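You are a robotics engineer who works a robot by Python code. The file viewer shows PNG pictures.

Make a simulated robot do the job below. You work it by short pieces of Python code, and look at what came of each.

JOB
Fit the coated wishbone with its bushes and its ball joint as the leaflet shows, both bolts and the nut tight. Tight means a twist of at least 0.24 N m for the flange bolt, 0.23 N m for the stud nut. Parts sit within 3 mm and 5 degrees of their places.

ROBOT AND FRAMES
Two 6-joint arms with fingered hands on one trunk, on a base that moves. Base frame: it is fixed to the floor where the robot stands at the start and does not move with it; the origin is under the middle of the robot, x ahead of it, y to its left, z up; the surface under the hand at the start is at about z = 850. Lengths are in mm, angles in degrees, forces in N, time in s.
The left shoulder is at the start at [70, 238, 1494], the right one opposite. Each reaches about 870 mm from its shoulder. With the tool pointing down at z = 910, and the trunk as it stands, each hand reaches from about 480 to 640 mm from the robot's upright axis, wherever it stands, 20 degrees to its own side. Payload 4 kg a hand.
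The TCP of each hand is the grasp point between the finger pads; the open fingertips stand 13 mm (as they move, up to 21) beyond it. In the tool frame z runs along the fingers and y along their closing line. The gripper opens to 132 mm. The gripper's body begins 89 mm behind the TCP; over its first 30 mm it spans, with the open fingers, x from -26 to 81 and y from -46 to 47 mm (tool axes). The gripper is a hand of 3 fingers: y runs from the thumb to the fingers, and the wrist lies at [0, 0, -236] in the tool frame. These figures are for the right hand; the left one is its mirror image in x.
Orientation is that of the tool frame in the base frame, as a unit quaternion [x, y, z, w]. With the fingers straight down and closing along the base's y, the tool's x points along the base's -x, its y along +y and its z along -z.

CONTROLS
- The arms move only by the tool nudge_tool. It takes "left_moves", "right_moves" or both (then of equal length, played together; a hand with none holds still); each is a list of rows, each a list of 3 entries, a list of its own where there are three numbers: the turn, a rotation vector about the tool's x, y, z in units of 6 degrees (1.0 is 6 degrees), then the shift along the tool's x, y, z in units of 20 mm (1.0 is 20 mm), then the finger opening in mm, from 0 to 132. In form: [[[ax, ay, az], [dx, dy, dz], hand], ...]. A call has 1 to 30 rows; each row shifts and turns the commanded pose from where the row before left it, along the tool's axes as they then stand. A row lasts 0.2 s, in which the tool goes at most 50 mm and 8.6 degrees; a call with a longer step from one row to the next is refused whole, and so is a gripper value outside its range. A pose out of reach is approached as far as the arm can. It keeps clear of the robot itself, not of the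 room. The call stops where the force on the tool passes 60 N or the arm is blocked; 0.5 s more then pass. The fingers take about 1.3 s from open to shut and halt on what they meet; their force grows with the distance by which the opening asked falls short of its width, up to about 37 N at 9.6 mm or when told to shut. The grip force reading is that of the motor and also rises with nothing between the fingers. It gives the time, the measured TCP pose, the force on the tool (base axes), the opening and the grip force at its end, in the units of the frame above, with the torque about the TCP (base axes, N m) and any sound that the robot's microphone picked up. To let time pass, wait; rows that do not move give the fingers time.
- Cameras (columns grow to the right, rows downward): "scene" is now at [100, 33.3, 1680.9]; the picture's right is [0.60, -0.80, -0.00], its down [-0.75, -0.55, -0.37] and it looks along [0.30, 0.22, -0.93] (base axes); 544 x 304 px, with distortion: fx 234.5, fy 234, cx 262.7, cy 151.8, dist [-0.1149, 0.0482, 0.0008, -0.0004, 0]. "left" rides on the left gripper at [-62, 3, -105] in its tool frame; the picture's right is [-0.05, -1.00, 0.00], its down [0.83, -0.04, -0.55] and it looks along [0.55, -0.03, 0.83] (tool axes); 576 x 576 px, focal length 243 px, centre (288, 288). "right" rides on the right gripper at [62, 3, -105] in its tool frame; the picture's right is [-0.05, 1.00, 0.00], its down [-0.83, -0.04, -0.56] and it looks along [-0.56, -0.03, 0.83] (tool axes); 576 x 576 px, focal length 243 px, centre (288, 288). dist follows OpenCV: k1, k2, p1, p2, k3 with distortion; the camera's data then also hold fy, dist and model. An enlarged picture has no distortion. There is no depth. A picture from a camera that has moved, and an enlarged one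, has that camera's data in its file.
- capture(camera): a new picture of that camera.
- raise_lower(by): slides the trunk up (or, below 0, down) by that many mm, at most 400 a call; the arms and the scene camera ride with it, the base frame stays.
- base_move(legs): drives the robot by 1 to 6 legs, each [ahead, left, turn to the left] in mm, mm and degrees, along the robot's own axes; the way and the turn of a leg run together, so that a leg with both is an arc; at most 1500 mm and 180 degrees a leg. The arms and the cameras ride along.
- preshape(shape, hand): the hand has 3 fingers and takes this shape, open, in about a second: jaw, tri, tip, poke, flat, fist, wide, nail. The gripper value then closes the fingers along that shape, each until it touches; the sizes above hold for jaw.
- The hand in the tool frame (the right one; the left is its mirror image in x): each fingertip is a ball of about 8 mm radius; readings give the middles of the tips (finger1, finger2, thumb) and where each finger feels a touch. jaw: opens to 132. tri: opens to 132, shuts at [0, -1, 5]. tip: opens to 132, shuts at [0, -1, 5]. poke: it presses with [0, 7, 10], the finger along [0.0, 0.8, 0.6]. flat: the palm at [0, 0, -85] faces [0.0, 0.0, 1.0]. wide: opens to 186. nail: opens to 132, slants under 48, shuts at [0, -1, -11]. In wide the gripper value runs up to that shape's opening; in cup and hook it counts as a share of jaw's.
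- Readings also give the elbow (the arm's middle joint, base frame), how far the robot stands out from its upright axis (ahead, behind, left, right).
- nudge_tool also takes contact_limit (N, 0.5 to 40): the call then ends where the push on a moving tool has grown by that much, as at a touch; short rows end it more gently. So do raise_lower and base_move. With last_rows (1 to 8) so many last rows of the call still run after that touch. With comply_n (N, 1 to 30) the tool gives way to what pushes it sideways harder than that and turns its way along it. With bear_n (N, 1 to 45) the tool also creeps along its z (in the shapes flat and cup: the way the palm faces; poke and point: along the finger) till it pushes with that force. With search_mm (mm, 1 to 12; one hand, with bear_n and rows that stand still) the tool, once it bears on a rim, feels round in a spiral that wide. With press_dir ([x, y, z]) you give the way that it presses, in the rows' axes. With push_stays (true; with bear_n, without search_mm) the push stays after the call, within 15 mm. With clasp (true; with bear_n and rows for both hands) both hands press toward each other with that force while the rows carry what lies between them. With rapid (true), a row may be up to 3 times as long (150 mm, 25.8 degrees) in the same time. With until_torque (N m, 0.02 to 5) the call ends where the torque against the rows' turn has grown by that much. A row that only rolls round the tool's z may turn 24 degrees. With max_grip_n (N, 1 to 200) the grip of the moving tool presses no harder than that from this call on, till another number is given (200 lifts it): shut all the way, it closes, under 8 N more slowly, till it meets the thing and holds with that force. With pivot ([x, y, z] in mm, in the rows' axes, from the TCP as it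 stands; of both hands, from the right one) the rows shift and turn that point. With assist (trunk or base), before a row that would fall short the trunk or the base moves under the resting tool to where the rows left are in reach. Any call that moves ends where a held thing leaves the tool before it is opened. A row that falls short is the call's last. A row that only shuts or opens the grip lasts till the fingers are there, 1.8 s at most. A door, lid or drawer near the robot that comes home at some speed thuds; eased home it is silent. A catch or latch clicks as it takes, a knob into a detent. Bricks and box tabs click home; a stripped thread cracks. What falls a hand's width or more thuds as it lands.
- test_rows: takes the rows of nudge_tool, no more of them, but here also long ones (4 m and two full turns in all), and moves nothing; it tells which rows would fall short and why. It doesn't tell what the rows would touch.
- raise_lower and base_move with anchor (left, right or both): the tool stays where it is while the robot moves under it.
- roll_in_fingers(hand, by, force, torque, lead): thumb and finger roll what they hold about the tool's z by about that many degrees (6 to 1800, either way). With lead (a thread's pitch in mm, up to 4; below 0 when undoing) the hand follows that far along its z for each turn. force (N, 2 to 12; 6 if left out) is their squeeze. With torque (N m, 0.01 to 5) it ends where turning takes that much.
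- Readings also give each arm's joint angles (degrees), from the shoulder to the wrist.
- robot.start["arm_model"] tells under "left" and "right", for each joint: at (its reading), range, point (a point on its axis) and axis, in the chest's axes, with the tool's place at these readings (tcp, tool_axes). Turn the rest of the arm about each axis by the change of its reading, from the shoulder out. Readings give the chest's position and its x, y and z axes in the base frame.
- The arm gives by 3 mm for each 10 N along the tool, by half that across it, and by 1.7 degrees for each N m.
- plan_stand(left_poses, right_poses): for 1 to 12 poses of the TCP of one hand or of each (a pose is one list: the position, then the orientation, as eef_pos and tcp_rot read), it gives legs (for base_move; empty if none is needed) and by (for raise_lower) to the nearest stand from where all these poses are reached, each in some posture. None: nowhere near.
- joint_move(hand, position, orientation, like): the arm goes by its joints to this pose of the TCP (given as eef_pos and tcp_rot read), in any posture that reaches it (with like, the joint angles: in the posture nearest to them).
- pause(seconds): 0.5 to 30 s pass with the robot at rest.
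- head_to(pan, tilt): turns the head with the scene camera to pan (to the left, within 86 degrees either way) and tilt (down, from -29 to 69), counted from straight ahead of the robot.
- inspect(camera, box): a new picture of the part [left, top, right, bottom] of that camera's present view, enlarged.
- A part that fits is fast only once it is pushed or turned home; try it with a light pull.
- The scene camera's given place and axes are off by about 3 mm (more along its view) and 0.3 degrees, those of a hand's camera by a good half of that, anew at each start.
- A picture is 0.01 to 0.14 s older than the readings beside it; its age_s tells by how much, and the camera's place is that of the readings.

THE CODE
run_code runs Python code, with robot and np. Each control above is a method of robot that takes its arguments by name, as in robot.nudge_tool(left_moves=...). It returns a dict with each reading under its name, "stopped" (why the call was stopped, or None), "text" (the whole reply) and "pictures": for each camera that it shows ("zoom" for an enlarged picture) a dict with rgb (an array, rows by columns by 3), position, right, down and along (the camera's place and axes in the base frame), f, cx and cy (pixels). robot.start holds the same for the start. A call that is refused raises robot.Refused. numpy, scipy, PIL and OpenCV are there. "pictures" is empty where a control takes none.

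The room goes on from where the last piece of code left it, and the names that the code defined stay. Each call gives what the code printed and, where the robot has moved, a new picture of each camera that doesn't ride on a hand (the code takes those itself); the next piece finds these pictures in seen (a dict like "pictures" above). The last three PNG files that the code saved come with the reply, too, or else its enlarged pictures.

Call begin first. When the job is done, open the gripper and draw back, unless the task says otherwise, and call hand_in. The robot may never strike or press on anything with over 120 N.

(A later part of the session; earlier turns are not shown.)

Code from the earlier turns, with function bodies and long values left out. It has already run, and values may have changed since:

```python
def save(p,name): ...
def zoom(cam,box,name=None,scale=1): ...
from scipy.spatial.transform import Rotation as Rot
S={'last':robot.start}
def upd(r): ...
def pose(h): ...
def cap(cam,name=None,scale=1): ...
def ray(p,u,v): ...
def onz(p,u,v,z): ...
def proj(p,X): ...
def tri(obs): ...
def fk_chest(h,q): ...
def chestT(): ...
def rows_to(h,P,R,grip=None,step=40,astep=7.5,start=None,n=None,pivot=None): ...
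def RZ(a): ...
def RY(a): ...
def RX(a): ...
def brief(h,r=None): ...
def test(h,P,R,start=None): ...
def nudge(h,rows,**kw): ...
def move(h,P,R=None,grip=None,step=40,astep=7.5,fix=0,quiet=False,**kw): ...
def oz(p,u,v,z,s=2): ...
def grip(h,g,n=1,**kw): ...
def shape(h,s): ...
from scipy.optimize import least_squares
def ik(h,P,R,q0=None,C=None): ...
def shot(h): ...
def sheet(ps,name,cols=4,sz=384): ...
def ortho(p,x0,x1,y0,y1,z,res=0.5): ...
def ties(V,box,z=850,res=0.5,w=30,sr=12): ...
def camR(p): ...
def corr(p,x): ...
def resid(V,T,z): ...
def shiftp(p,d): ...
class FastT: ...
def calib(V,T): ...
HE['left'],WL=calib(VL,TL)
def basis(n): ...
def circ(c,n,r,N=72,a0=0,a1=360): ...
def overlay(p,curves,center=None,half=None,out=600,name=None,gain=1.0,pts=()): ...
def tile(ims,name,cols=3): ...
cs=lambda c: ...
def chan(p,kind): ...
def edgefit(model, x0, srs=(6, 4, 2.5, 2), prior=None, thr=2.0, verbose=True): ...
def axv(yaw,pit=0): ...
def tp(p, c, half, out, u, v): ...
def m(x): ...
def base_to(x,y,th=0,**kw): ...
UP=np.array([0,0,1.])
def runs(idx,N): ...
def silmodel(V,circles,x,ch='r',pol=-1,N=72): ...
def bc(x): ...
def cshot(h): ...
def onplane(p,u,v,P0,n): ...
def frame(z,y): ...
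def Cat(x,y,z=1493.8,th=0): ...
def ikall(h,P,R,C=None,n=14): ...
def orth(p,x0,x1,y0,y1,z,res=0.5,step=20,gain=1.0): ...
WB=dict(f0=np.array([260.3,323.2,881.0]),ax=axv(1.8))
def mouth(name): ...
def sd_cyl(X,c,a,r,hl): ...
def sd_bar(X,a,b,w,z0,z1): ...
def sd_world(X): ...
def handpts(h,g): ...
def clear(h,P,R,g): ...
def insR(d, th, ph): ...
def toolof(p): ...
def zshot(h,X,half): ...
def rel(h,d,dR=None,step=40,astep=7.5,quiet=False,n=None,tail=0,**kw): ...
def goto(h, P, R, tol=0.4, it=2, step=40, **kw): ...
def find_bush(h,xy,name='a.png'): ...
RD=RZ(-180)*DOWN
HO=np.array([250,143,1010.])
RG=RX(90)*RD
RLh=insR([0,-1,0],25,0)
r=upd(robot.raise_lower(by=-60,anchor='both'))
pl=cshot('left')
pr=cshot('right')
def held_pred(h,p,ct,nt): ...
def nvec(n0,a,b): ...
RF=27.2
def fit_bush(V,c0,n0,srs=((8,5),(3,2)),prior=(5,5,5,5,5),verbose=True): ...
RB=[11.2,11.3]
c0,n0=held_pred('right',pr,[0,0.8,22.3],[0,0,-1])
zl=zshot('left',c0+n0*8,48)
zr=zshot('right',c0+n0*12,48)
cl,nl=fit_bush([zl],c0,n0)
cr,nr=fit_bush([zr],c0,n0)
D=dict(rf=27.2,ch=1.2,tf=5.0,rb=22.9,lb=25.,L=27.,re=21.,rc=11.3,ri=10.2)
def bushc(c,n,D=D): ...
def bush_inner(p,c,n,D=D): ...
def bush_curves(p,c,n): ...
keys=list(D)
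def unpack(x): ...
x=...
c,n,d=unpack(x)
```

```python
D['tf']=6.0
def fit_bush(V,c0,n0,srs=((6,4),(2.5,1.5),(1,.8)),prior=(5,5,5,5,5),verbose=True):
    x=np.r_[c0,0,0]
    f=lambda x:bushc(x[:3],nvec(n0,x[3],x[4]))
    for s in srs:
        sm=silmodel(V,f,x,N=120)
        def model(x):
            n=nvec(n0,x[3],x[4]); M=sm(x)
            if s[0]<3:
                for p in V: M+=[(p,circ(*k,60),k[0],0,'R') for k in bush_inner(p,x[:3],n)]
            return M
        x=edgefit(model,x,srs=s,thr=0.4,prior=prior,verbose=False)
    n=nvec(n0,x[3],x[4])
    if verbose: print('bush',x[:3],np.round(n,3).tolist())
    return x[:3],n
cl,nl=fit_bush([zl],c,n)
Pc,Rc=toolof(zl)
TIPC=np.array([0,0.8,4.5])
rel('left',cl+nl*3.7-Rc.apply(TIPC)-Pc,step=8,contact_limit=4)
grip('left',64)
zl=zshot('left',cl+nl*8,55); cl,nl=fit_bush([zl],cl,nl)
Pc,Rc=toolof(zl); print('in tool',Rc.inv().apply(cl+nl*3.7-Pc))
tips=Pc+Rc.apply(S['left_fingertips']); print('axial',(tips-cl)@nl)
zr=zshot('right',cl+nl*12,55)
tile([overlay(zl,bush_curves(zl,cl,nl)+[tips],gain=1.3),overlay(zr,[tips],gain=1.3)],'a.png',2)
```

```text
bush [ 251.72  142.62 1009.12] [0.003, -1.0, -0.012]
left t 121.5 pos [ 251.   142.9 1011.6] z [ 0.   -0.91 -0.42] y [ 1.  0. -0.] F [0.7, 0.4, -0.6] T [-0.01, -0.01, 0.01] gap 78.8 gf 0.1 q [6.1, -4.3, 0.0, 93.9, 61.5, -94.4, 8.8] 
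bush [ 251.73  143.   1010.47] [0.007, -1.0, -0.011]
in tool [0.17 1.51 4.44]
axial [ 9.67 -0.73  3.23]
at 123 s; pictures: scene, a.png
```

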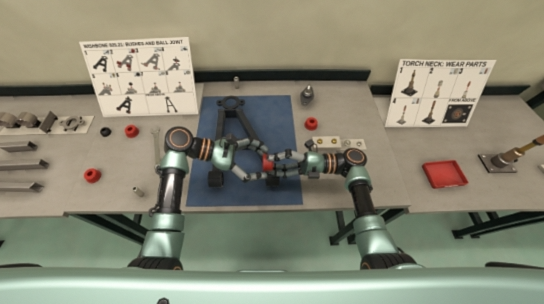

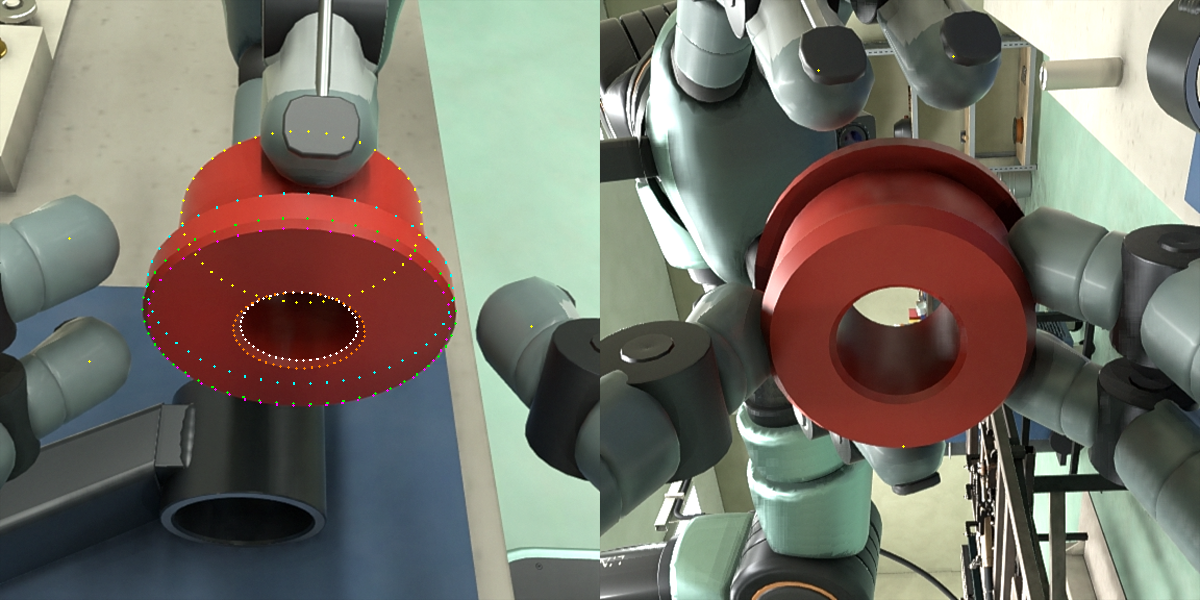

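```python
r=grip('left',0,max_grip_n=16); upd(robot.pause(seconds=0.5))
for h in('left','right'): brief(h); print(S[h+'_fingertips'],S.get(h+'_touch'))
zl=zshot('left',cl+nl*8,55); cl,nl=fit_bush([zl],cl,nl)
Pc,Rc=toolof(zl); print('in tool',Rc.inv().apply(cl+nl*3.7-Pc),Rc.inv().apply(nl))
tips=Pc+Rc.apply(S['left_fingertips']); print('axial',(tips-cl)@nl)
zr=zshot('right',cl+nl*12,55)
tile([overlay(zl,[tips],gain=1.3),overlay(zr,[tips],gain=1.3)],'a.png',2)
```

```text
left t 124.8 pos [ 250.8  142.9 1011.7] z [ 0.   -0.91 -0.42] y [ 1.  0. -0.] F [-0.1, -1.7, 0.7] T [0.03, 0.01, 0.02] gap 45.3 gf 15.6 q [6.1, -4.3, 0.0, 93.9, 61.4, -94.5, 8.9] 
[[-12.3, 29.7, 5.2], [12.4, 30.8, 5.4], [-0.3, -30.9, 4.8]] [[-7.7, 25.8, 2.0], [9.3, 26.3, 3.6], [-0.7, -25.4, 3.7]]
right t 124.8 pos [ 251.6  118.5 1010.9] z [-0.    1.    0.01] y [ 0.    0.01 -1.  ] F [1.4, 0.7, -0.5] T [-0.03, 0.0, 0.02] gap 37.0 gf 15.2 q [7.3, 3.0, 0.0, 74.2, 93.3, -90.6, 81.2] 
[[12.4, 27.5, 4.6], [-11.5, 25.7, 5.3], [-0.1, -26.7, 4.2]] [[8.5, 22.3, 5.7], [-7.9, 20.8, 5.3], [-0.5, -20.8, 4.2]]
bush [ 251.82  143.34 1010.58] [0.018, -1.0, -0.008]
in tool [0.22 1.78 3.7 ] [-0.41  0.01  0.91]
axial [10.59  0.7   4.43]
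at 125 s; pictures: scene, a.png
```

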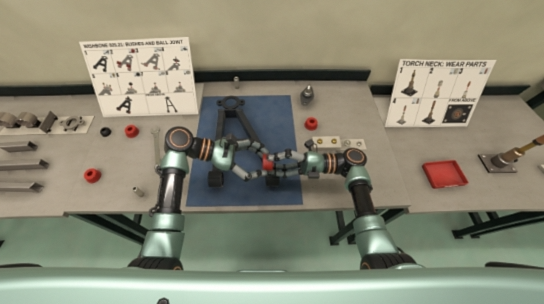

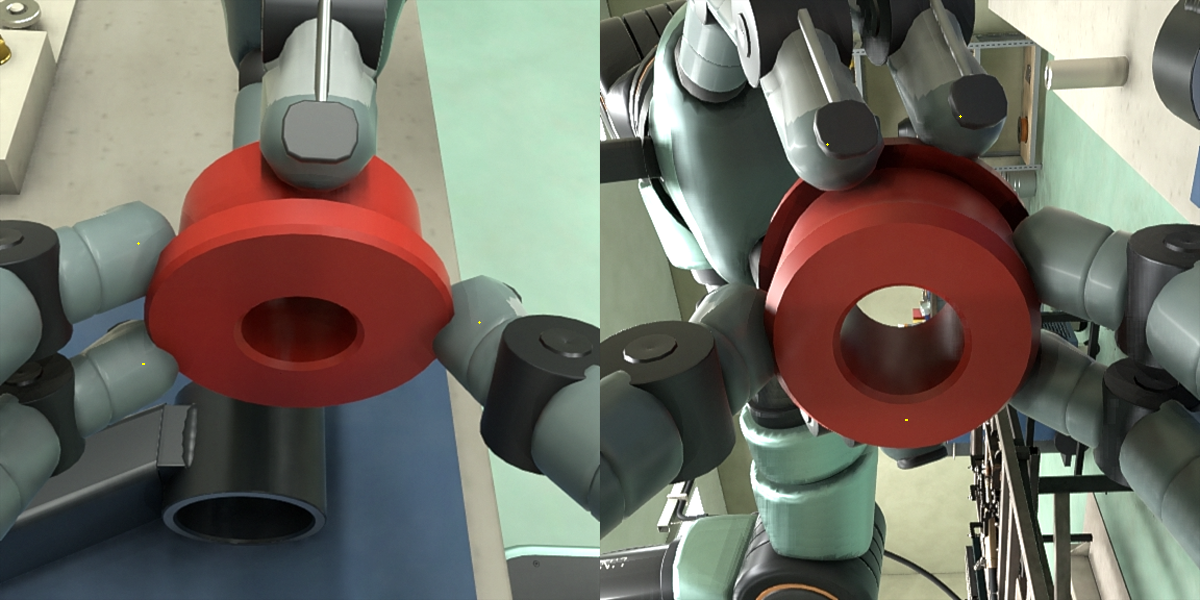

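```python
def inhand(h,c,n,name=None):
    z=zshot(h,c+n*8,55); c,n=fit_bush([z],c,n,verbose=False); Pc,Rc=toolof(z)
    ct,nt=Rc.inv().apply(c-Pc),Rc.inv().apply(n)
    print('held: c',ct,'n',np.round(nt,3).tolist(),'tilt',round(np.degrees(np.arccos(nt[2])),1))
    if name: overlay(z,bush_curves(z,c,n),gain=1.3,name=name)
    return ct,nt
grip('right',50); upd(robot.pause(seconds=1))
ct,nt=inhand('left',cl,nl)
upd(robot.pause(seconds=2))
ct,nt=inhand('left',cl,nl,'a.png'); brief('left'); brief('right')
```

```text
held: c [2.12 2.05 0.26] n [-0.493, 0.022, 0.87] tilt 29.6
held: c [2.13 2.05 0.26] n [-0.493, 0.022, 0.87] tilt 29.6
left t 129.3 pos [ 251.   143.2 1011.7] z [ 0.   -0.91 -0.42] y [ 1.  0. -0.] F [0.0, 0.4, -0.4] T [0.0, 0.0, 0.02] gap 44.6 gf 15.8 q [6.1, -4.2, 0.0, 93.9, 61.5, -94.5, 8.9] 
right t 129.3 pos [ 251.4  118.2 1010.8] z [-0.    1.    0.01] y [ 0.    0.01 -1.  ] F [0.4, 1.2, -0.2] T [-0.02, 0.03, 0.01] gap 49.6 gf 0.1 q [7.2, 3.1, 0.0, 74.2, 93.4, -90.6, 81.2]
at 129 s; pictures: scene, a.png
```

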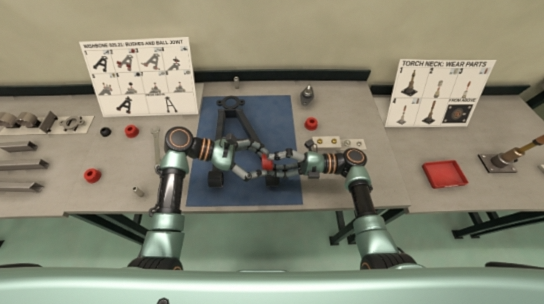

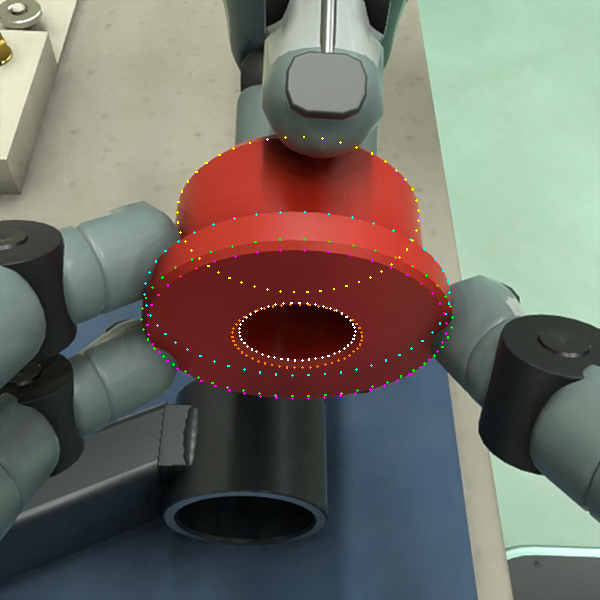

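```python
grip('right',70)
rel('right',[0,-50,0],step=25,quiet=True)
move('right',[270,-10,1000],RX(40)*RD)
mRI,dRI=mouth('RI')
ze=zshot('left',mRI+dRI*10,50)
def eye_model(p,a,dims=None):
    def model(x):
        n=nvec(a,x[3],x[4]); c=x[:3]; ri,ro,L=x[5:8]
        return [(p,circ(c,n,ri,60),c,1,'g'),(p,circ(c,n,ro,60),c,0,'g'),(p,toparc(p,c+n*L,n,ro),c+n*L,0,'b')]
    return model
def toparc(p,c,n,r,span=70,N=30):
    v=p['position']-c; v-=n*(v@n); v/=np.linalg.norm(v); w=np.cross(n,v); t=np.radians(np.linspace(-span,span,N))
    return c+r*(np.cos(t)[:,None]*v+np.sin(t)[:,None]*w)
x=np.r_[mRI,0,0,23.9,27,44]
x=edgefit(eye_model(ze,dRI),x,srs=(4,2,1),thr=.5,prior=[3,3,1,1,.3,.3,.3,1]); print(mRI)
n=nvec(dRI,x[3],x[4]); _=overlay(ze,[circ(x[:3],n,x[5],48),circ(x[:3],n,x[6],48),circ(x[:3]+n*x[7],n,x[6],48)],gain=1.5,name='a.png')
```

```text
right t 133.0 pos [268.7 -11.3 999.5] z [ 0.01  0.64 -0.77] y [-0.   -0.77 -0.64] F [0.1, -0.3, -0.1] T [0.04, 0.01, -0.01] gap 69.5 gf 0.1 q [10.9, 13.1, 0.0, 99.9, 54.8, -103.6, 105.5] 
fit [265.08 133.56 882.2    0.12  -0.02  24.3   27.46  44.42] n 146 med 0.05
[266.24 134.29 881.  ]
at 133 s; pictures: scene, a.png
```

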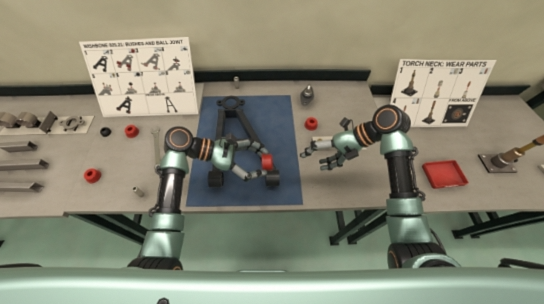

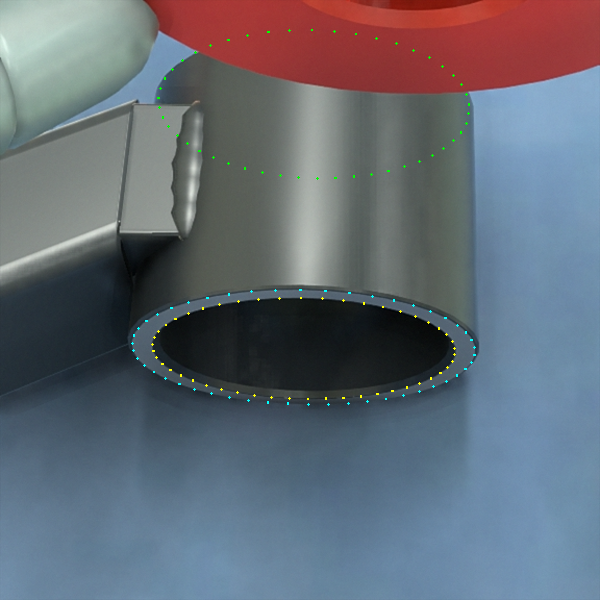

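```python
WB['f0']=np.array([259.8,323.0,881.6])
def align(R0,nt,d):
    v=R0.apply(nt); c=np.cross(v,d); s=np.linalg.norm(c)
    return Rot.from_rotvec(c/s*np.arctan2(s,v@d))*R0 if s>1e-9 else R0
mRI,dRI=mouth('RI')
Rt=align(insR(dRI,29.6,10),nt,dRI)
Pt=mRI-dRI*(27.5+4)-Rt.apply(ct)
print(Pt,clear('left',Pt,Rt,46),clear('left',Pt+dRI*14,Rt,46),clear('left',Pt+dRI*14,Rt,60))
print(test('left',Pt+[0,0,60],Rt).split('\n')[0]); print(test('left',Pt,Rt).split('\n')[0]); print(test('left',Pt+dRI*30,Rt).split('\n')[0])
goto('left',Pt+[0,0,50],Rt,it=1)
rel('left',[0,0,-50],step=10,contact_limit=4)
def eye_sil(p,c,n,r=28.,L=44.,t0=2,t1=42):
    v=p['position']-c; v-=n*(v@n); dd=np.linalg.norm(v); v/=dd; w=np.cross(n,v); ca=r/dd; sa=np.sqrt(1-ca*ca)
    ts=np.linspace(t0,t1,20)[:,None]
    return [c+r*(ca*v+s*sa*w)+n*ts for s in(1,-1)]
def look_ins(h,m,d,ct,nt,name='a.png'):
    z=zshot(h,m-d*3,62); Pc,Rc=toolof(z)
    cb,nb=fit_bush([z],Pc+Rc.apply(ct),Rc.apply(nt),srs=((2.5,1.5),(1,.8)),prior=(1.5,1.5,1.5,2,2),verbose=False)
    def model(x):
        c=x[:3]; sl=eye_sil(z,c,d); near=min(sl,key=lambda s:s[:,0].mean())
        return [(z,toparc(z,c,d,24.3,75),c,1,'g'),(z,toparc(z,c+d*43.6,d,28,55),c+d*44,0,'b'),(z,near,c+d*22,0,'b'),(z,toparc(z,c,d,27.4,75),c,0,'g')]
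    x=edgefit(model,np.array(m),srs=(3,1.5,1),thr=.5,prior=[2,2,1],verbose=False)
    tip=cb+nb*27.5; e=tip-x; dep=e@d
    print('mouth',x,'depth %.1f'%dep,'lateral',e-d*dep,'ang',np.degrees(np.cross(nb,d)))
    if name: overlay(z,[m_[1] for m_ in model(x)]+[circ(*k,48) for k in bushc(cb,nb)[:3]],gain=1.4,name=name,out=700)
    return x,cb,nb,z
mm,cb,nb,z=look_ins('left',mRI,dRI,ct,nt)
cap('right','b.png')
```

```text
[262.4  164.73 883.19] (np.float64(6.4), 'eyeL') (np.float64(-1.3), 'eyeR') (np.float64(-0.1), 'legR')
every row is in reach
every row is in reach
every row is in reach
left t 134.9 pos [261.7 162.2 933.5] z [ 0.1  -0.87 -0.49] y [0.98 0.01 0.17] F [0.4, 0.2, -0.3] T [0.01, 0.0, -0.02] gap 44.7 gf 16.1 q [4.3, -2.0, 0.0, 85.1, 58.6, -84.2, -9.1] 
left t 137.4 pos [263.5 164.6 884.8] z [ 0.1  -0.87 -0.49] y [0.98 0.01 0.18] F [0.0, -0.1, 0.2] T [0.02, -0.02, -0.01] gap 44.7 gf 15.4 q [6.0, -1.5, 0.0, 74.1, 60.3, -79.4, -17.5] 
mouth [263.77 134.78 881.83] depth -5.0 lateral [0.66 0.02 2.23] ang [ 0.77  0.02 -0.15]
at 137 s; pictures: scene, a.png, b.png
```

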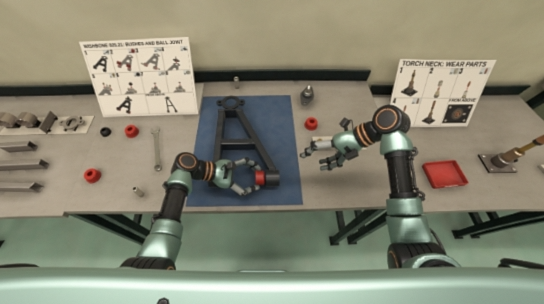

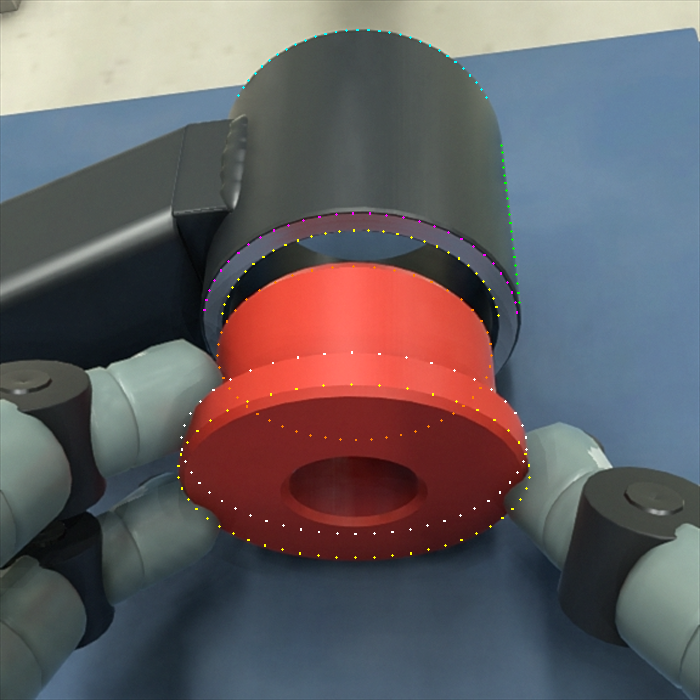

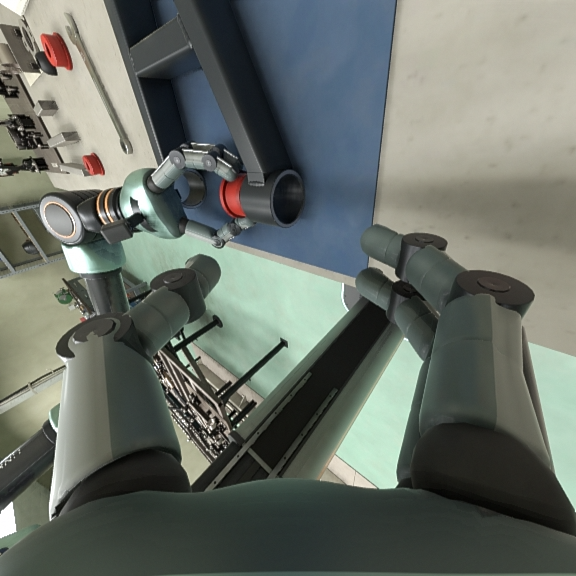

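```python
def correct_ins(h,mm,d,cb,nb,depth,L=27.5,**kw):
    Pc=toolof(cshot(h))[0]
    dR=align(Rot.identity(),nb,d); tip=cb+nb*L
    tip2=Pc+dR.apply(tip-Pc)
    return rel(h,mm+d*depth-tip2,dR,step=5,**kw)
correct_ins('left',mm,dRI,cb,nb,-1.5,contact_limit=4)
mm,cb,nb,z=look_ins('left',mm,dRI,ct,nt)
```

```text
left t 138.0 pos [262.3 159.5 882.3] z [ 0.1  -0.86 -0.5 ] y [0.98 0.01 0.18] F [0.2, -0.6, -0.7] T [-0.01, 0.0, 0.0] gap 44.7 gf 16.1 q [6.0, -2.3, 0.0, 74.1, 59.1, -79.1, -17.4] 
mouth [264.57 133.53 881.29] depth -0.7 lateral [1.   0.03 0.79] ang [ 0.18  0.01 -0.22]
at 138 s; pictures: scene, a.png
```

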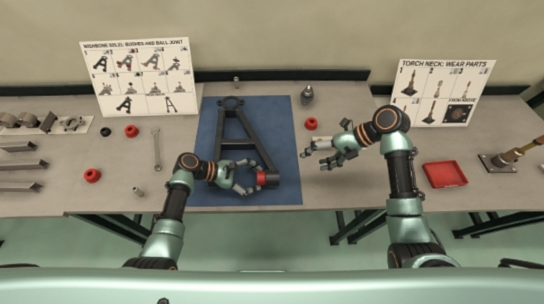

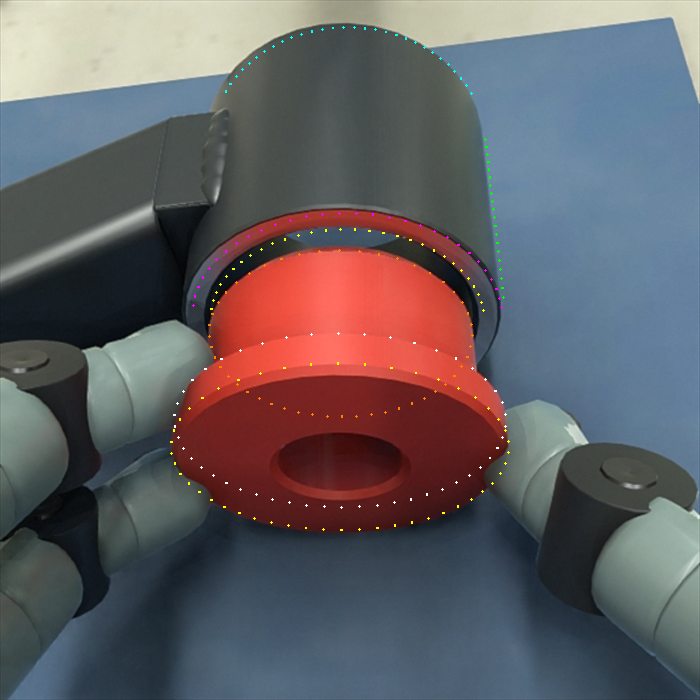

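```python
def look_ins(h,m,d,ct,nt,name='a.png'):
    z=zshot(h,m-d*3,62); Pc,Rc=toolof(z)
    cb,nb=fit_bush([z],Pc+Rc.apply(ct),Rc.apply(nt),srs=((5,2.5),(2,1.2),(1,.8)),prior=(1.5,1.5,1.5,2,2),verbose=False)
    x,cv_=fit_eye(z,m,d)
    tip=cb+nb*27.5; e=tip-x; dep=e@d
    print('mouth',x,'depth %.1f'%dep,'lateral',e-d*dep,'ang',np.degrees(np.cross(nb,d)))
    if name: overlay(z,cv_+[circ(*k,48) for k in bushc(cb,nb)[:3]],gain=1.4,name=name,out=600)
    return x,cb,nb,z
def fit_eye(z,m,d,near=True):
    def model(x):
        c=x[:3]; sl=eye_sil(z,c,d); nr=min(sl,key=lambda s:s[:,0].mean()); far=max(eye_sil(z,c,d,t0=2,t1=9),key=lambda s:s[:,0].mean())
        M=[(z,toparc(z,c+d*43.6,d,28,55),c+d*44,0,'b'),(z,nr,c+d*22,0,'b')]
        if near: M+=[(z,toparc(z,c,d,24.3,75),c,1,'R'),(z,toparc(z,c,d,27.4,75),c,-1,'R')]
        return M
    x=edgefit(lambda x:model(x)[:2],np.array(m),srs=(10,5),thr=.5,prior=[3,3,.5],verbose=False)
    x=edgefit(model,x,srs=(4,2,1),thr=.5,prior=[2,2,1],verbose=False)
    return x,[m_[1] for m_ in model(x)]
mm,cb,nb,z=look_ins('left',mm,dRI,ct,nt)
```

```text
mouth [265.4  133.88 882.28] depth -0.4 lateral [ 0.17  0.01 -0.21] ang [ 0.18  0.01 -0.22]
at 138 s; pictures: a.png
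```

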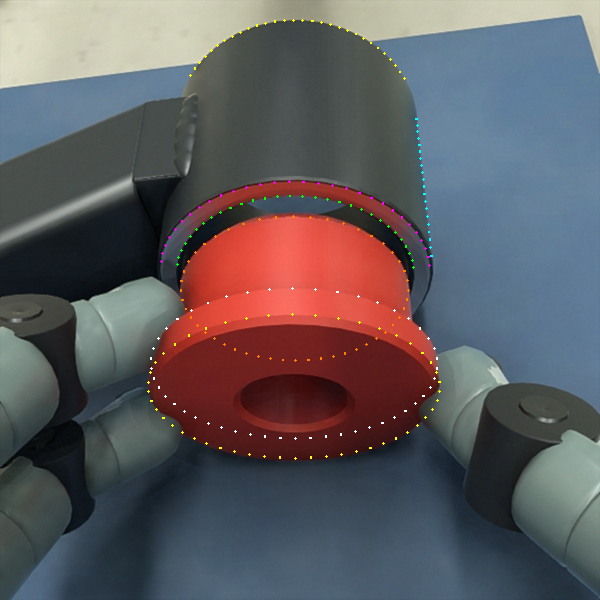

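```python
r=rel('left',dRI*10,step=1.5,contact_limit=4)
upd(robot.pause(seconds=0.5)); print(S['left_mean force'],S.get('left_touch'))
mm2,cb,nb,z=look_ins('left',mm,dRI,ct,nt)
```

```text
left t 139.8 pos [262.9 150.8 882. ] z [ 0.1  -0.86 -0.5 ] y [0.98 0.01 0.18] F [0.4, 0.6, 0.2] T [0.0, 0.02, 0.05] gap 44.7 gf 15.9 q [6.0, -3.4, 0.0, 73.8, 57.9, -78.7, -17.3] 
[0.4, 0.24, 0.49] [[-7.9, 26.3, 2.3], [9.3, 26.8, 5.1], [0.6, -25.0, 4.6]]
mouth [264.59 134.25 881.59] depth 8.3 lateral [ 0.38  0.01 -0.65] ang [ 0.28  0.01 -0.23]
at 140 s; pictures: scene, a.png
```

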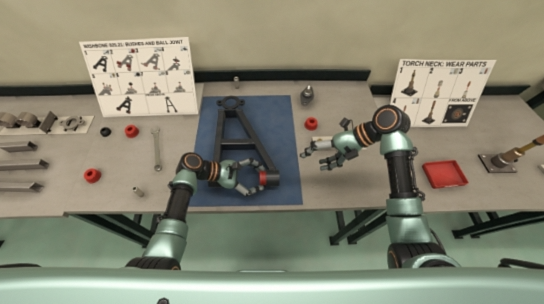

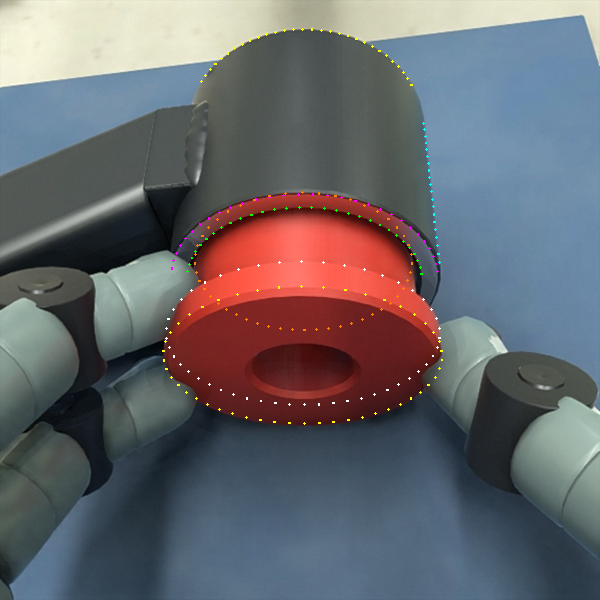

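```python
r=rel('left',dRI*5,step=1,contact_limit=2.5)
upd(robot.pause(seconds=0.5)); print(S['left_mean force'],S.get('left_touch'))
mm2,cb,nb,z=look_ins('left',mm,dRI,ct,nt)
```

```text
left t 141.9 pos [263.8 148.7 880.7] z [ 0.1  -0.86 -0.5 ] y [0.98 0.01 0.18] F [-0.2, 2.1, 0.1] T [-0.01, -0.04, 0.0] gap 45.2 gf 15.7 q [6.1, -3.6, 0.0, 73.7, 57.8, -78.6, -17.3] STOP:stopped in row 5 (left hand): the force on the tool changed by as much as was asked; the commanded pose now lies on the row's line, as far along as the tool got
[-0.13, 1.78, 0.03] [[-8.7, 27.2, 4.7], [9.1, 27.4, 4.9], [0.3, -25.0, 3.8]]
mouth [264.52 134.47 882.62] depth 9.7 lateral [ 0.54  0.02 -0.86] ang [-0.16 -0.   -0.17]
at 142 s; pictures: scene, a.png
```

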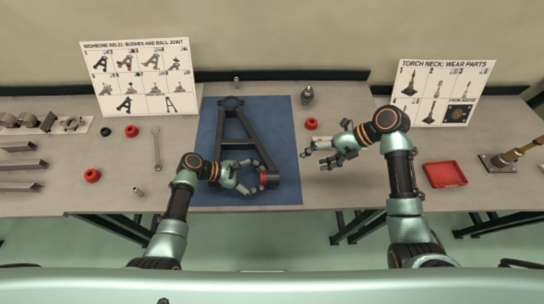

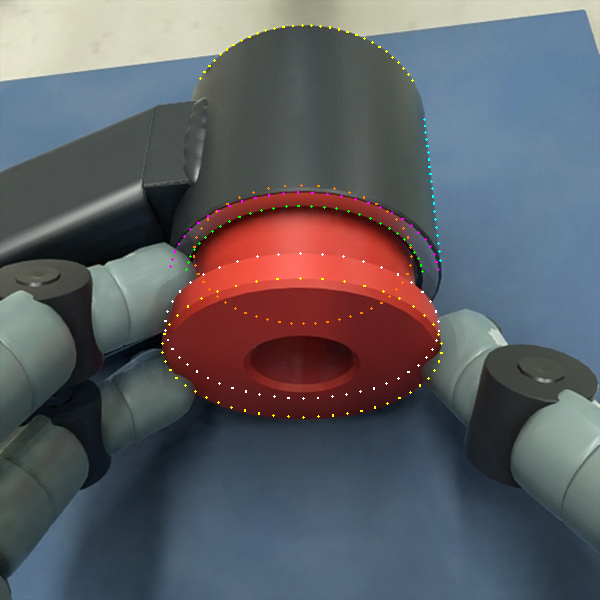

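```python
rel('left',-dRI*0.8,quiet=True)
grip('left',57); brief('left')
rel('left',-dRI*22+UP*10,step=5,contact_limit=4)
def look_bush(h,m,d,dep,name='a.png'):
    z=zshot(h,m-d*3,62)
    cb,nb=fit_bush([z],m+d*(dep-27.5),d,srs=((8,4),(2.5,1.5),(1,.8)),prior=(2,3,2,2,2),verbose=False)
    x,cv_=fit_eye(z,m,d,near=False); tip=cb+nb*27.5; e=tip-x; dep=e@d
    print('mouth',x,'depth %.1f'%dep,'lateral',e-d*dep,'ang',np.degrees(np.cross(nb,d)))
    if name: overlay(z,cv_+[circ(*k,48) for k in bushc(cb,nb)[1:3]],gain=1.4,name=name,out=600)
    return x,cb,nb
_=look_bush('left',mm,dRI,9.5)
```

```text
left t 143.6 pos [263.4 147.8 881.9] z [ 0.1  -0.86 -0.5 ] y [0.98 0.01 0.18] F [0.3, -0.9, 0.9] T [-0.02, 0.01, 0.03] gap 56.9 gf 0.0 q [6.1, -3.7, 0.0, 73.7, 57.7, -78.6, -17.4] 
left t 145.0 pos [263.5 169.8 892.3] z [ 0.1  -0.86 -0.5 ] y [0.98 0.01 0.18] F [-0.4, -0.5, 0.0] T [0.01, 0.02, 0.03] gap 57.2 gf 0.1 q [5.6, -0.8, 0.0, 76.5, 60.2, -80.4, -15.8] 
mouth [265.52 134.85 880.96] depth 9.8 lateral [ 0.23  0.01 -1.04] ang [ 1.46  0.05 -1.18]
at 145 s; pictures: scene, a.png
```

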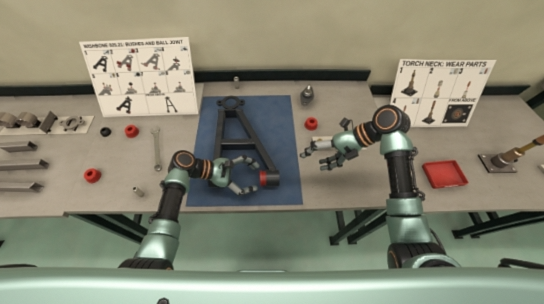

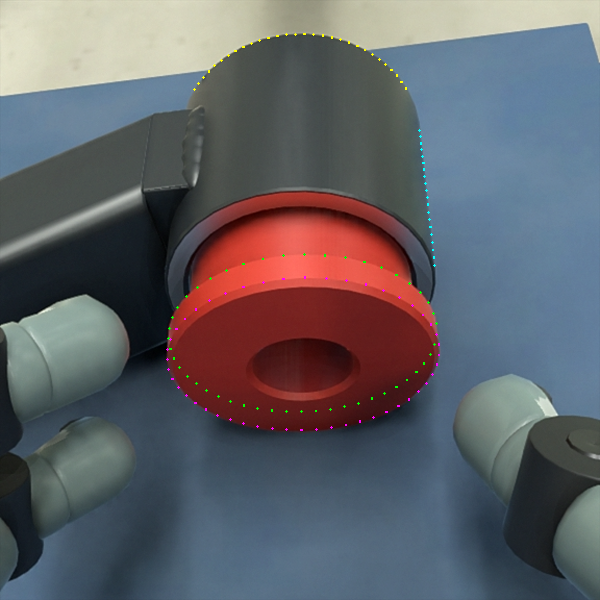

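```python
def push_pose(h,m,d,dep,th=33):
    # thumb and upper finger level on the flange's face, either side of the bore
    R=insR(d,th,0); up=np.array([-12 if h=='left' else 12,16,5.]); tb=np.array([0,-16.3,4.])
    s=least_squares(lambda a:[(RZ(a[0])*R).apply(up-tb)@d],[0.]); R=RZ(s.x[0])*R
    return m+d*(dep-27.5-8)-R.apply((up+tb)/2),R
Pp,Rp=push_pose('left',mm,dRI,4)
print(Pp,clear('left',Pp,Rp,16),clear('left',Pp+dRI*18,Rp,16))
rel('left',UP*8,quiet=True)
grip('left',16)
goto('left',Pp,Rp,step=8,it=1,contact_limit=4)
r=rel('left',dRI*22,step=1.5,contact_limit=4)
upd(robot.pause(seconds=0.5)); print(S['left_mean force'],S.get('left_touch'),r['text'][-200:] if 'sound' in r['text'] else '')
_=look_bush('left',mm,dRI,20)
```

```text
[262.77 172.22 879.69] (np.float64(4.9), 'mat') (np.float64(4.7), 'eyeR')
left t 149.2 pos [265.2 171.  879.7] z [ 0.21 -0.81 -0.54] y [0.97 0.25 0.  ] F [-0.7, -0.4, 0.9] T [-0.01, 0.02, -0.04] gap 14.9 gf 0.1 q [0.9, -2.5, 0.0, 81.4, 55.3, -73.6, 1.2] 
left t 152.4 pos [265.1 157.3 880.1] z [ 0.21 -0.81 -0.55] y [0.97 0.25 0.  ] F [0.9, 3.9, 0.3] T [-0.01, 0.04, -0.05] gap 14.8 gf 0.1 q [1.2, -4.7, 0.0, 81.1, 53.0, -73.3, 1.3] STOP:stopped in row 13 (left hand): the force on the tool changed by as much as was asked; the commanded pose now lies on the row's line, as far along as the tool got
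[0.01, 2.79, 0.18] [None, None, [-5.3, -19.0, 14.9]] 
mouth [264.77 134.51 881.24] depth 22.5 lateral [ 0.02  0.   -1.27] ang [-0.01 -0.    0.06]
at 153 s; pictures: scene, a.png
```

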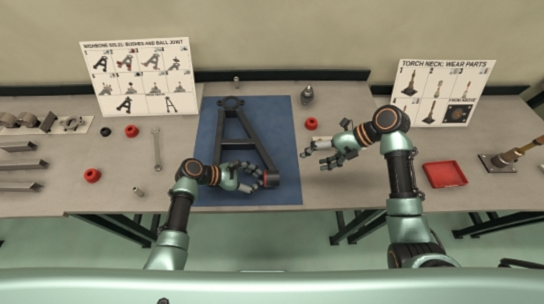

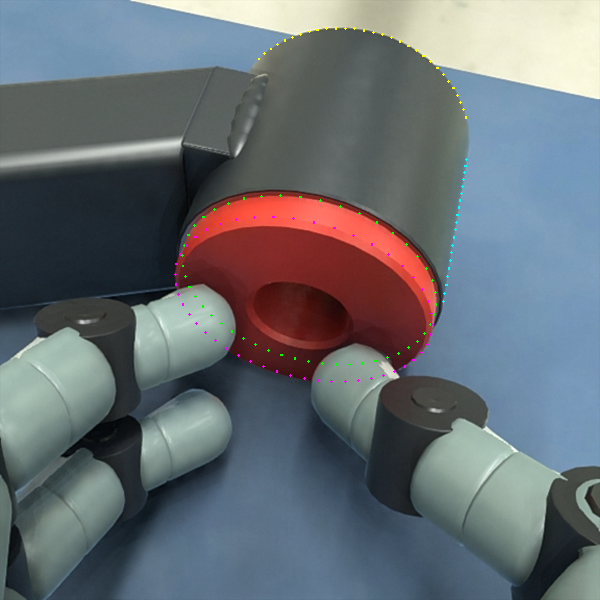

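```python
rel('left',-dRI*12+UP*12,step=8,quiet=True)
rel('left',[0,10,80],quiet=True)
move('left',[250,260,1060],RLh)
grip('left',80)
move('right',[330,-60,980],RD)
grip('right',76)
base_to(-50,143)
B=np.array([514,-52,850.5])
print(test('right',B+[0,0,80],RD).split('\n')[0],test('right',B+[0,0,22],RD).split('\n')[0])
def find_bush(h,xy,name='a.png'):
    c=np.r_[xy[:2],850.3]; z=zshot(h,c+UP*13,55)
    g=chan(z,'r'); m_=g>max(18,0.35*np.percentile(g,99)); vv,uu=np.nonzero(m_)
    x=onz(z,uu.mean()+.5,vv.mean()+.5,864)[:2]
    f=lambda x:bushc(np.r_[x[:2],850.3],UP)
    for srs in((12,6),(4,2)): x=edgefit(silmodel([z],f,x),x,srs=srs,thr=1,verbose=False)
    c,n=fit_bush([z],np.r_[x,850.3],UP,srs=((2.5,1.5),(1,.8)),prior=(2,2,.5,.2,.2))
    if name: overlay(z,bush_curves(z,c,n),name=name,out=450)
    return c,z
goto('right',B+[0,0,80],RD)
B,z=find_bush('right',B); print(B,toolof(z)[0])
```

```text
left t 156.7 pos [ 251.5  259.6 1058. ] z [-0.   -0.91 -0.42] y [ 1.  0. -0.] F [0.6, -0.2, -0.9] T [0.01, -0.01, -0.01] gap 15.6 gf 0.1 q [7.5, 17.8, 0.0, 98.7, 83.5, -94.4, 15.5] 
right t 159.9 pos [327.7 -60.4 979. ] z [-0. -0. -1.] y [-0. -1.  0.] F [0.4, -0.9, -0.4] T [0.0, 0.0, 0.02] gap 69.5 gf 0.1 q [23.6, -5.5, 0.0, 89.7, -5.7, -113.4, 90.5] 
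base [-47.7, 141.6, 0.3] None
every row is in reach every row is in reach
right t 165.1 pos [514.3 -52.2 930.3] z [ 0.01 -0.   -1.  ] y [ 0. -1.  0.] F [-0.4, -0.2, -0.4] T [0.01, -0.02, -0.01] gap 75.4 gf 0.0 q [28.0, -5.5, 0.0, 73.7, -5.2, -101.3, 91.6] 
bush [516.72 -51.94 850.36] [0.002, -0.002, 1.0]
[516.72 -51.94 850.36] [514.58 -52.22 930.04]
at 165 s; pictures: scene, a.png
```

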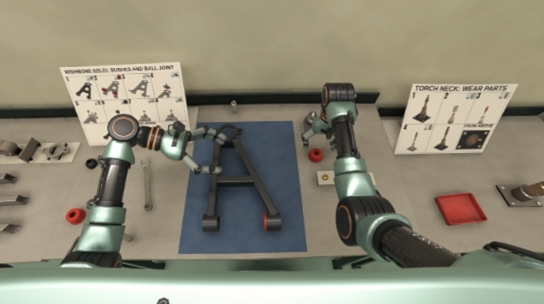

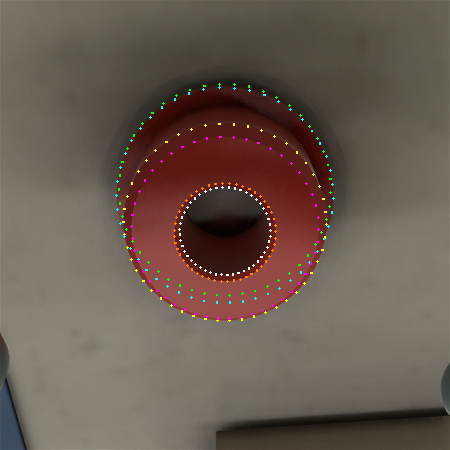

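```python
def pick_bush(h,B,z,R):
    Pc,Rc=toolof(z)
    r=rel(h,B+[0,0,22.7]-R.apply([0,0.8,0])-Pc,step=20,contact_limit=8,quiet=True)
    assert not r['stopped'],r['stopped']
    grip(h,0,max_grip_n=15); print(S[h+'_finger_gap'],S.get(h+'_touch'))
    rel(h,[0,0,100],step=25)
pick_bush('right',B,z,RD)
base_to(-200,206)
HO=np.array([250,206,1010.])
def present(g,RGv):
    n=-RGv.apply([0,0,1]); P=HO+n*22.5
    t=test(g,P,RGv); assert t.startswith('every'),t
    move(g,P,RGv,astep=6)
def receive(h,g,th,name='a.png'):
    pg=cshot(g); c0,n0=held_pred(g,pg,[0,0.8,22.5],[0,0,-1])
    Rr=insR(n0,th,0)
    goto(h,c0+n0*3.5-Rr.apply(TIPC+[0,0,16]),Rr,it=1)
    z=zshot(h,c0+n0*8,50); c,n=fit_bush([z],c0,n0,srs=((12,8),(6,4),(2.5,1.5),(1,.8)),prior=(5,5,5,1,1))
    Pc,Rc=toolof(z)
    rel(h,c+n*3.3-Rc.apply(TIPC)-Pc,step=8,contact_limit=4,quiet=True)
    grip(h,64)
    z=zshot(h,c+n*8,55); c,n=fit_bush([z],c,n)
    Pc,Rc=toolof(z); e=Rc.inv().apply(c+n*3.3-Pc)-TIPC; print('off in tool',e)
    tips=Pc+Rc.apply(S[h+'_fingertips']); print('axial',(tips-c)@n)
    overlay(z,bush_curves(z,c,n)+[tips],gain=1.3,name=name,out=500)
    return c,n,Rc.apply(e)
present('right',RG)
move('left',HO+[0,80,30],insR([0,-1,0],18,0))
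c,n,e=receive('left','right',18)
```

```text
39.2 [[9.9, 22.2, 4.9], [-9.1, 21.1, 4.6], [1.2, -20.7, 4.1]]
right t 171.1 pos [517.6 -51.  974. ] z [ 0.01 -0.   -1.  ] y [ 0. -1.  0.] F [0.8, -0.2, -0.2] T [0.0, 0.0, 0.0] gap 37.9 gf 15.4 q [30.0, -6.0, 0.0, 78.7, -5.7, -108.2, 91.2] 
base [-206.6, 204.9, 0.1] None
right t 176.8 pos [ 251.3  183.9 1007.8] z [0. 1. 0.] y [-0.  0. -1.] F [0.0, 0.1, -0.4] T [-0.03, -0.01, -0.03] gap 37.9 gf 15.0 q [8.4, 2.8, 0.0, 72.5, 92.8, -90.6, 81.1] 
left t 177.7 pos [ 249.6  285.9 1041.3] z [ 0.01 -0.95 -0.31] y [1.   0.01 0.  ] F [0.1, 0.3, 0.1] T [-0.03, 0.05, 0.0] gap 79.2 gf 0.1 q [6.7, 11.4, 0.0, 93.2, 83.5, -92.2, 9.5] 
left t 179.3 pos [ 250.8  223.4 1015.5] z [-0.01 -0.95 -0.31] y [ 1.   -0.01 -0.  ] F [-0.1, 0.5, 0.3] T [-0.02, 0.04, -0.01] gap 79.2 gf 0.2 q [7.4, 0.6, 0.0, 88.5, 72.7, -92.2, 5.4] 
bush [ 251.33  208.54 1007.26] [0.012, -1.0, -0.002]
bush [ 251.08  207.7  1007.41] [0.003, -1.0, -0.029]
off in tool [-0.69 -1.21 -0.66]
axial [7.92 1.76 2.43]
at 182 s; pictures: scene, a.png
```

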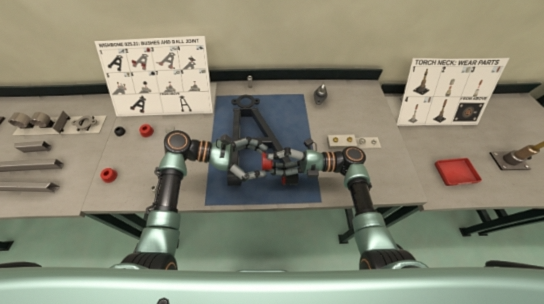

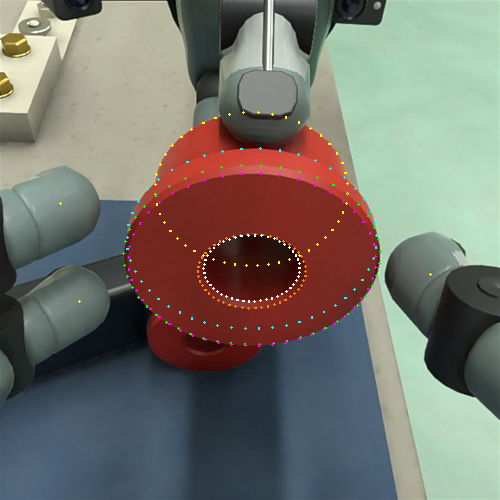

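```python
def takeover(h,g,c,n,e):
    if np.linalg.norm(e)>1.0: rel(h,e*0.8,quiet=True)
    grip(h,0,max_grip_n=16); upd(robot.pause(seconds=0.5)); brief(h); t=S.get(h+'_touch'); print(t)
    assert t is not None and all(k is not None for k in t) and 42<S[h+'_finger_gap']<52
    grip(g,50); upd(robot.pause(seconds=1))
    ct,nt=inhand(h,c,n,'a.png'); brief(h)
    return ct,nt
ct,nt=takeover('left','right',c,n,e)
```

```text
left t 183.9 pos [ 251.3  206.9 1006.5] z [-0.01 -0.95 -0.31] y [ 1. -0. -0.] F [-0.3, 0.2, -0.2] T [0.0, -0.01, 0.01] gap 45.2 gf 16.5 q [7.2, -1.9, 0.0, 87.2, 70.2, -91.6, 4.1] 
[[-9.8, 24.6, 3.8], [10.1, 24.0, 4.5], [-1.0, -26.7, 3.9]]
held: c [ 0.2   0.43 -0.24] n [-0.321, 0.027, 0.947] tilt 18.8
left t 186.8 pos [ 251.4  207.1 1006.7] z [-0.01 -0.95 -0.31] y [ 1. -0. -0.] F [0.7, -0.6, 0.7] T [0.0, 0.03, 0.0] gap 44.8 gf 16.7 q [7.3, -1.8, 0.0, 87.2, 70.2, -91.6, 4.2]
at 187 s; pictures: scene, a.png
```

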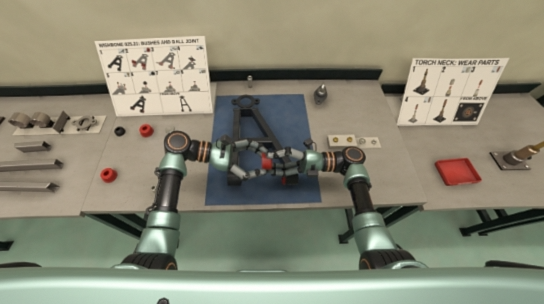

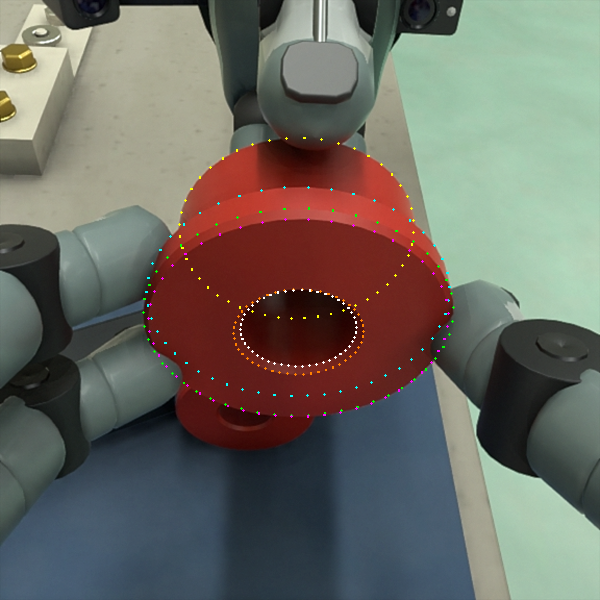

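```python
grip('right',70)
rel('right',[0,-50,0],step=25,quiet=True)
move('right',[270,30,1020],RX(40)*RD)
k=576/384
X,e_=tri([(WL[1],(441-384)*k,116*k),(WL[2],(947-768)*k,228*k),(WL[3],(1395-1152)*k,213*k),(WL[4],306*k,(535-384)*k),(WL[5],(495-384)*k,(646-384)*k),(WL[7],(1329-1152)*k,(603-384)*k)]); print(X,e_)
VS=[WL[i] for i in(1,2,3,4,5,7)]
xs=edgefit(lambda x:[(p,circ(x[:3],UP,x[3],30),x[:3],1,'g') for p in VS],np.r_[X,6.5],srs=(3,2))
SL1=xs[:3]
tile([overlay(p,[circ(xs[:3],UP,xs[3],20),circ(xs[:3],UP,10,30),circ(np.r_[xs[:2],850.5],UP,10,30)],xs[:3]-UP*25,45,300) for p in VS],'a.png',6)
mLO,dLO=mouth('LO')
Rt=align(insR(dLO,18.8,8),nt,dLO); Pt=mLO-dLO*(27.5+4)-Rt.apply(ct)
q,e_=ik('left',Pt,Rt); C=chestT(); T,pts=fk_chest('left',q); pts=[(C@np.r_[p_,1])[:3] for p_ in pts]; print(q,np.array(pts))
```

```text
right t 190.4 pos [ 269.9   27.2 1018.1] z [ 0.01  0.64 -0.77] y [ 0.   -0.77 -0.64] F [0.5, -0.1, 0.2] T [0.03, 0.01, -0.02] gap 68.9 gf 0.2 q [13.1, 18.0, 0.0, 98.9, 60.4, -104.1, 106.1] 
[209.58 563.2  903.25] [1.3546148911246225, 0.8359610947589352, 1.5058664352491127, 0.7206870600070956, 0.4682708671174087, 1.3635320202426062]
fit [210.49 561.55 906.04   5.86] n 180 med 0.15
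[ 15.14  14.17   0.    50.37  85.07 -88.59 -32.63] [[-136.55  374.84 1401.17]
 [-136.48  444.64 1401.08]
 [-112.11  468.17 1311.16]
 [ -26.28  522.97 1108.97]
 [  52.51  544.37 1042.47]
 [ 246.65  577.62  957.67]
 [ 249.41  525.63  939.95]]
at 190 s; pictures: scene, a.png
```

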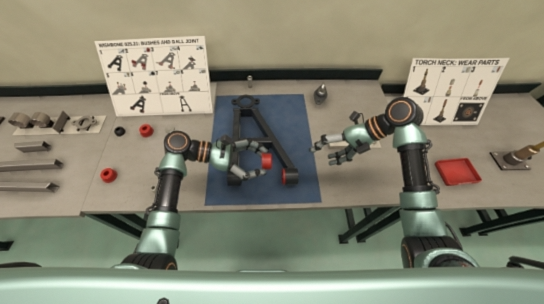

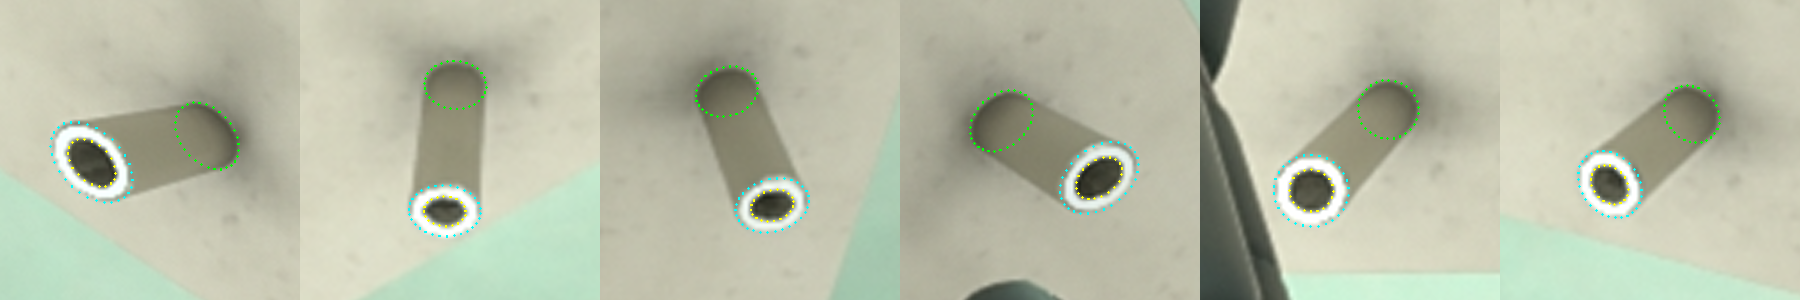

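```python
def armpts(h,q=None,C=None):
    C=chestT() if C is None else C
    T,pts=fk_chest(h,S[h+'_joint angles'] if q is None else q); return np.array([(C@np.r_[p_,1])[:3] for p_ in pts])
A=armpts('left'); ps=cap('scene'); c_=proj(ps,A[5]); zs=zoom('scene',[c_[0]-60,c_[1]-25,c_[0]+60,c_[1]+55])
W=A[5]; dep=(W-zs['position'])@zs['along']; print('mm per px',dep/zs['f'],W)
_=overlay(zs,[circ(W,UP,30,36),circ(W,UP,50,48)],name='a.png',out=900)
ps=cshot('right'); print(proj(ps,W)); save(ps,'b.png')
```

```text
mm per px 0.7143661969443279 [ 250.72  432.75 1082.18]
[ 21.73 215.58]
at 190 s; pictures: a.png, b.png
```

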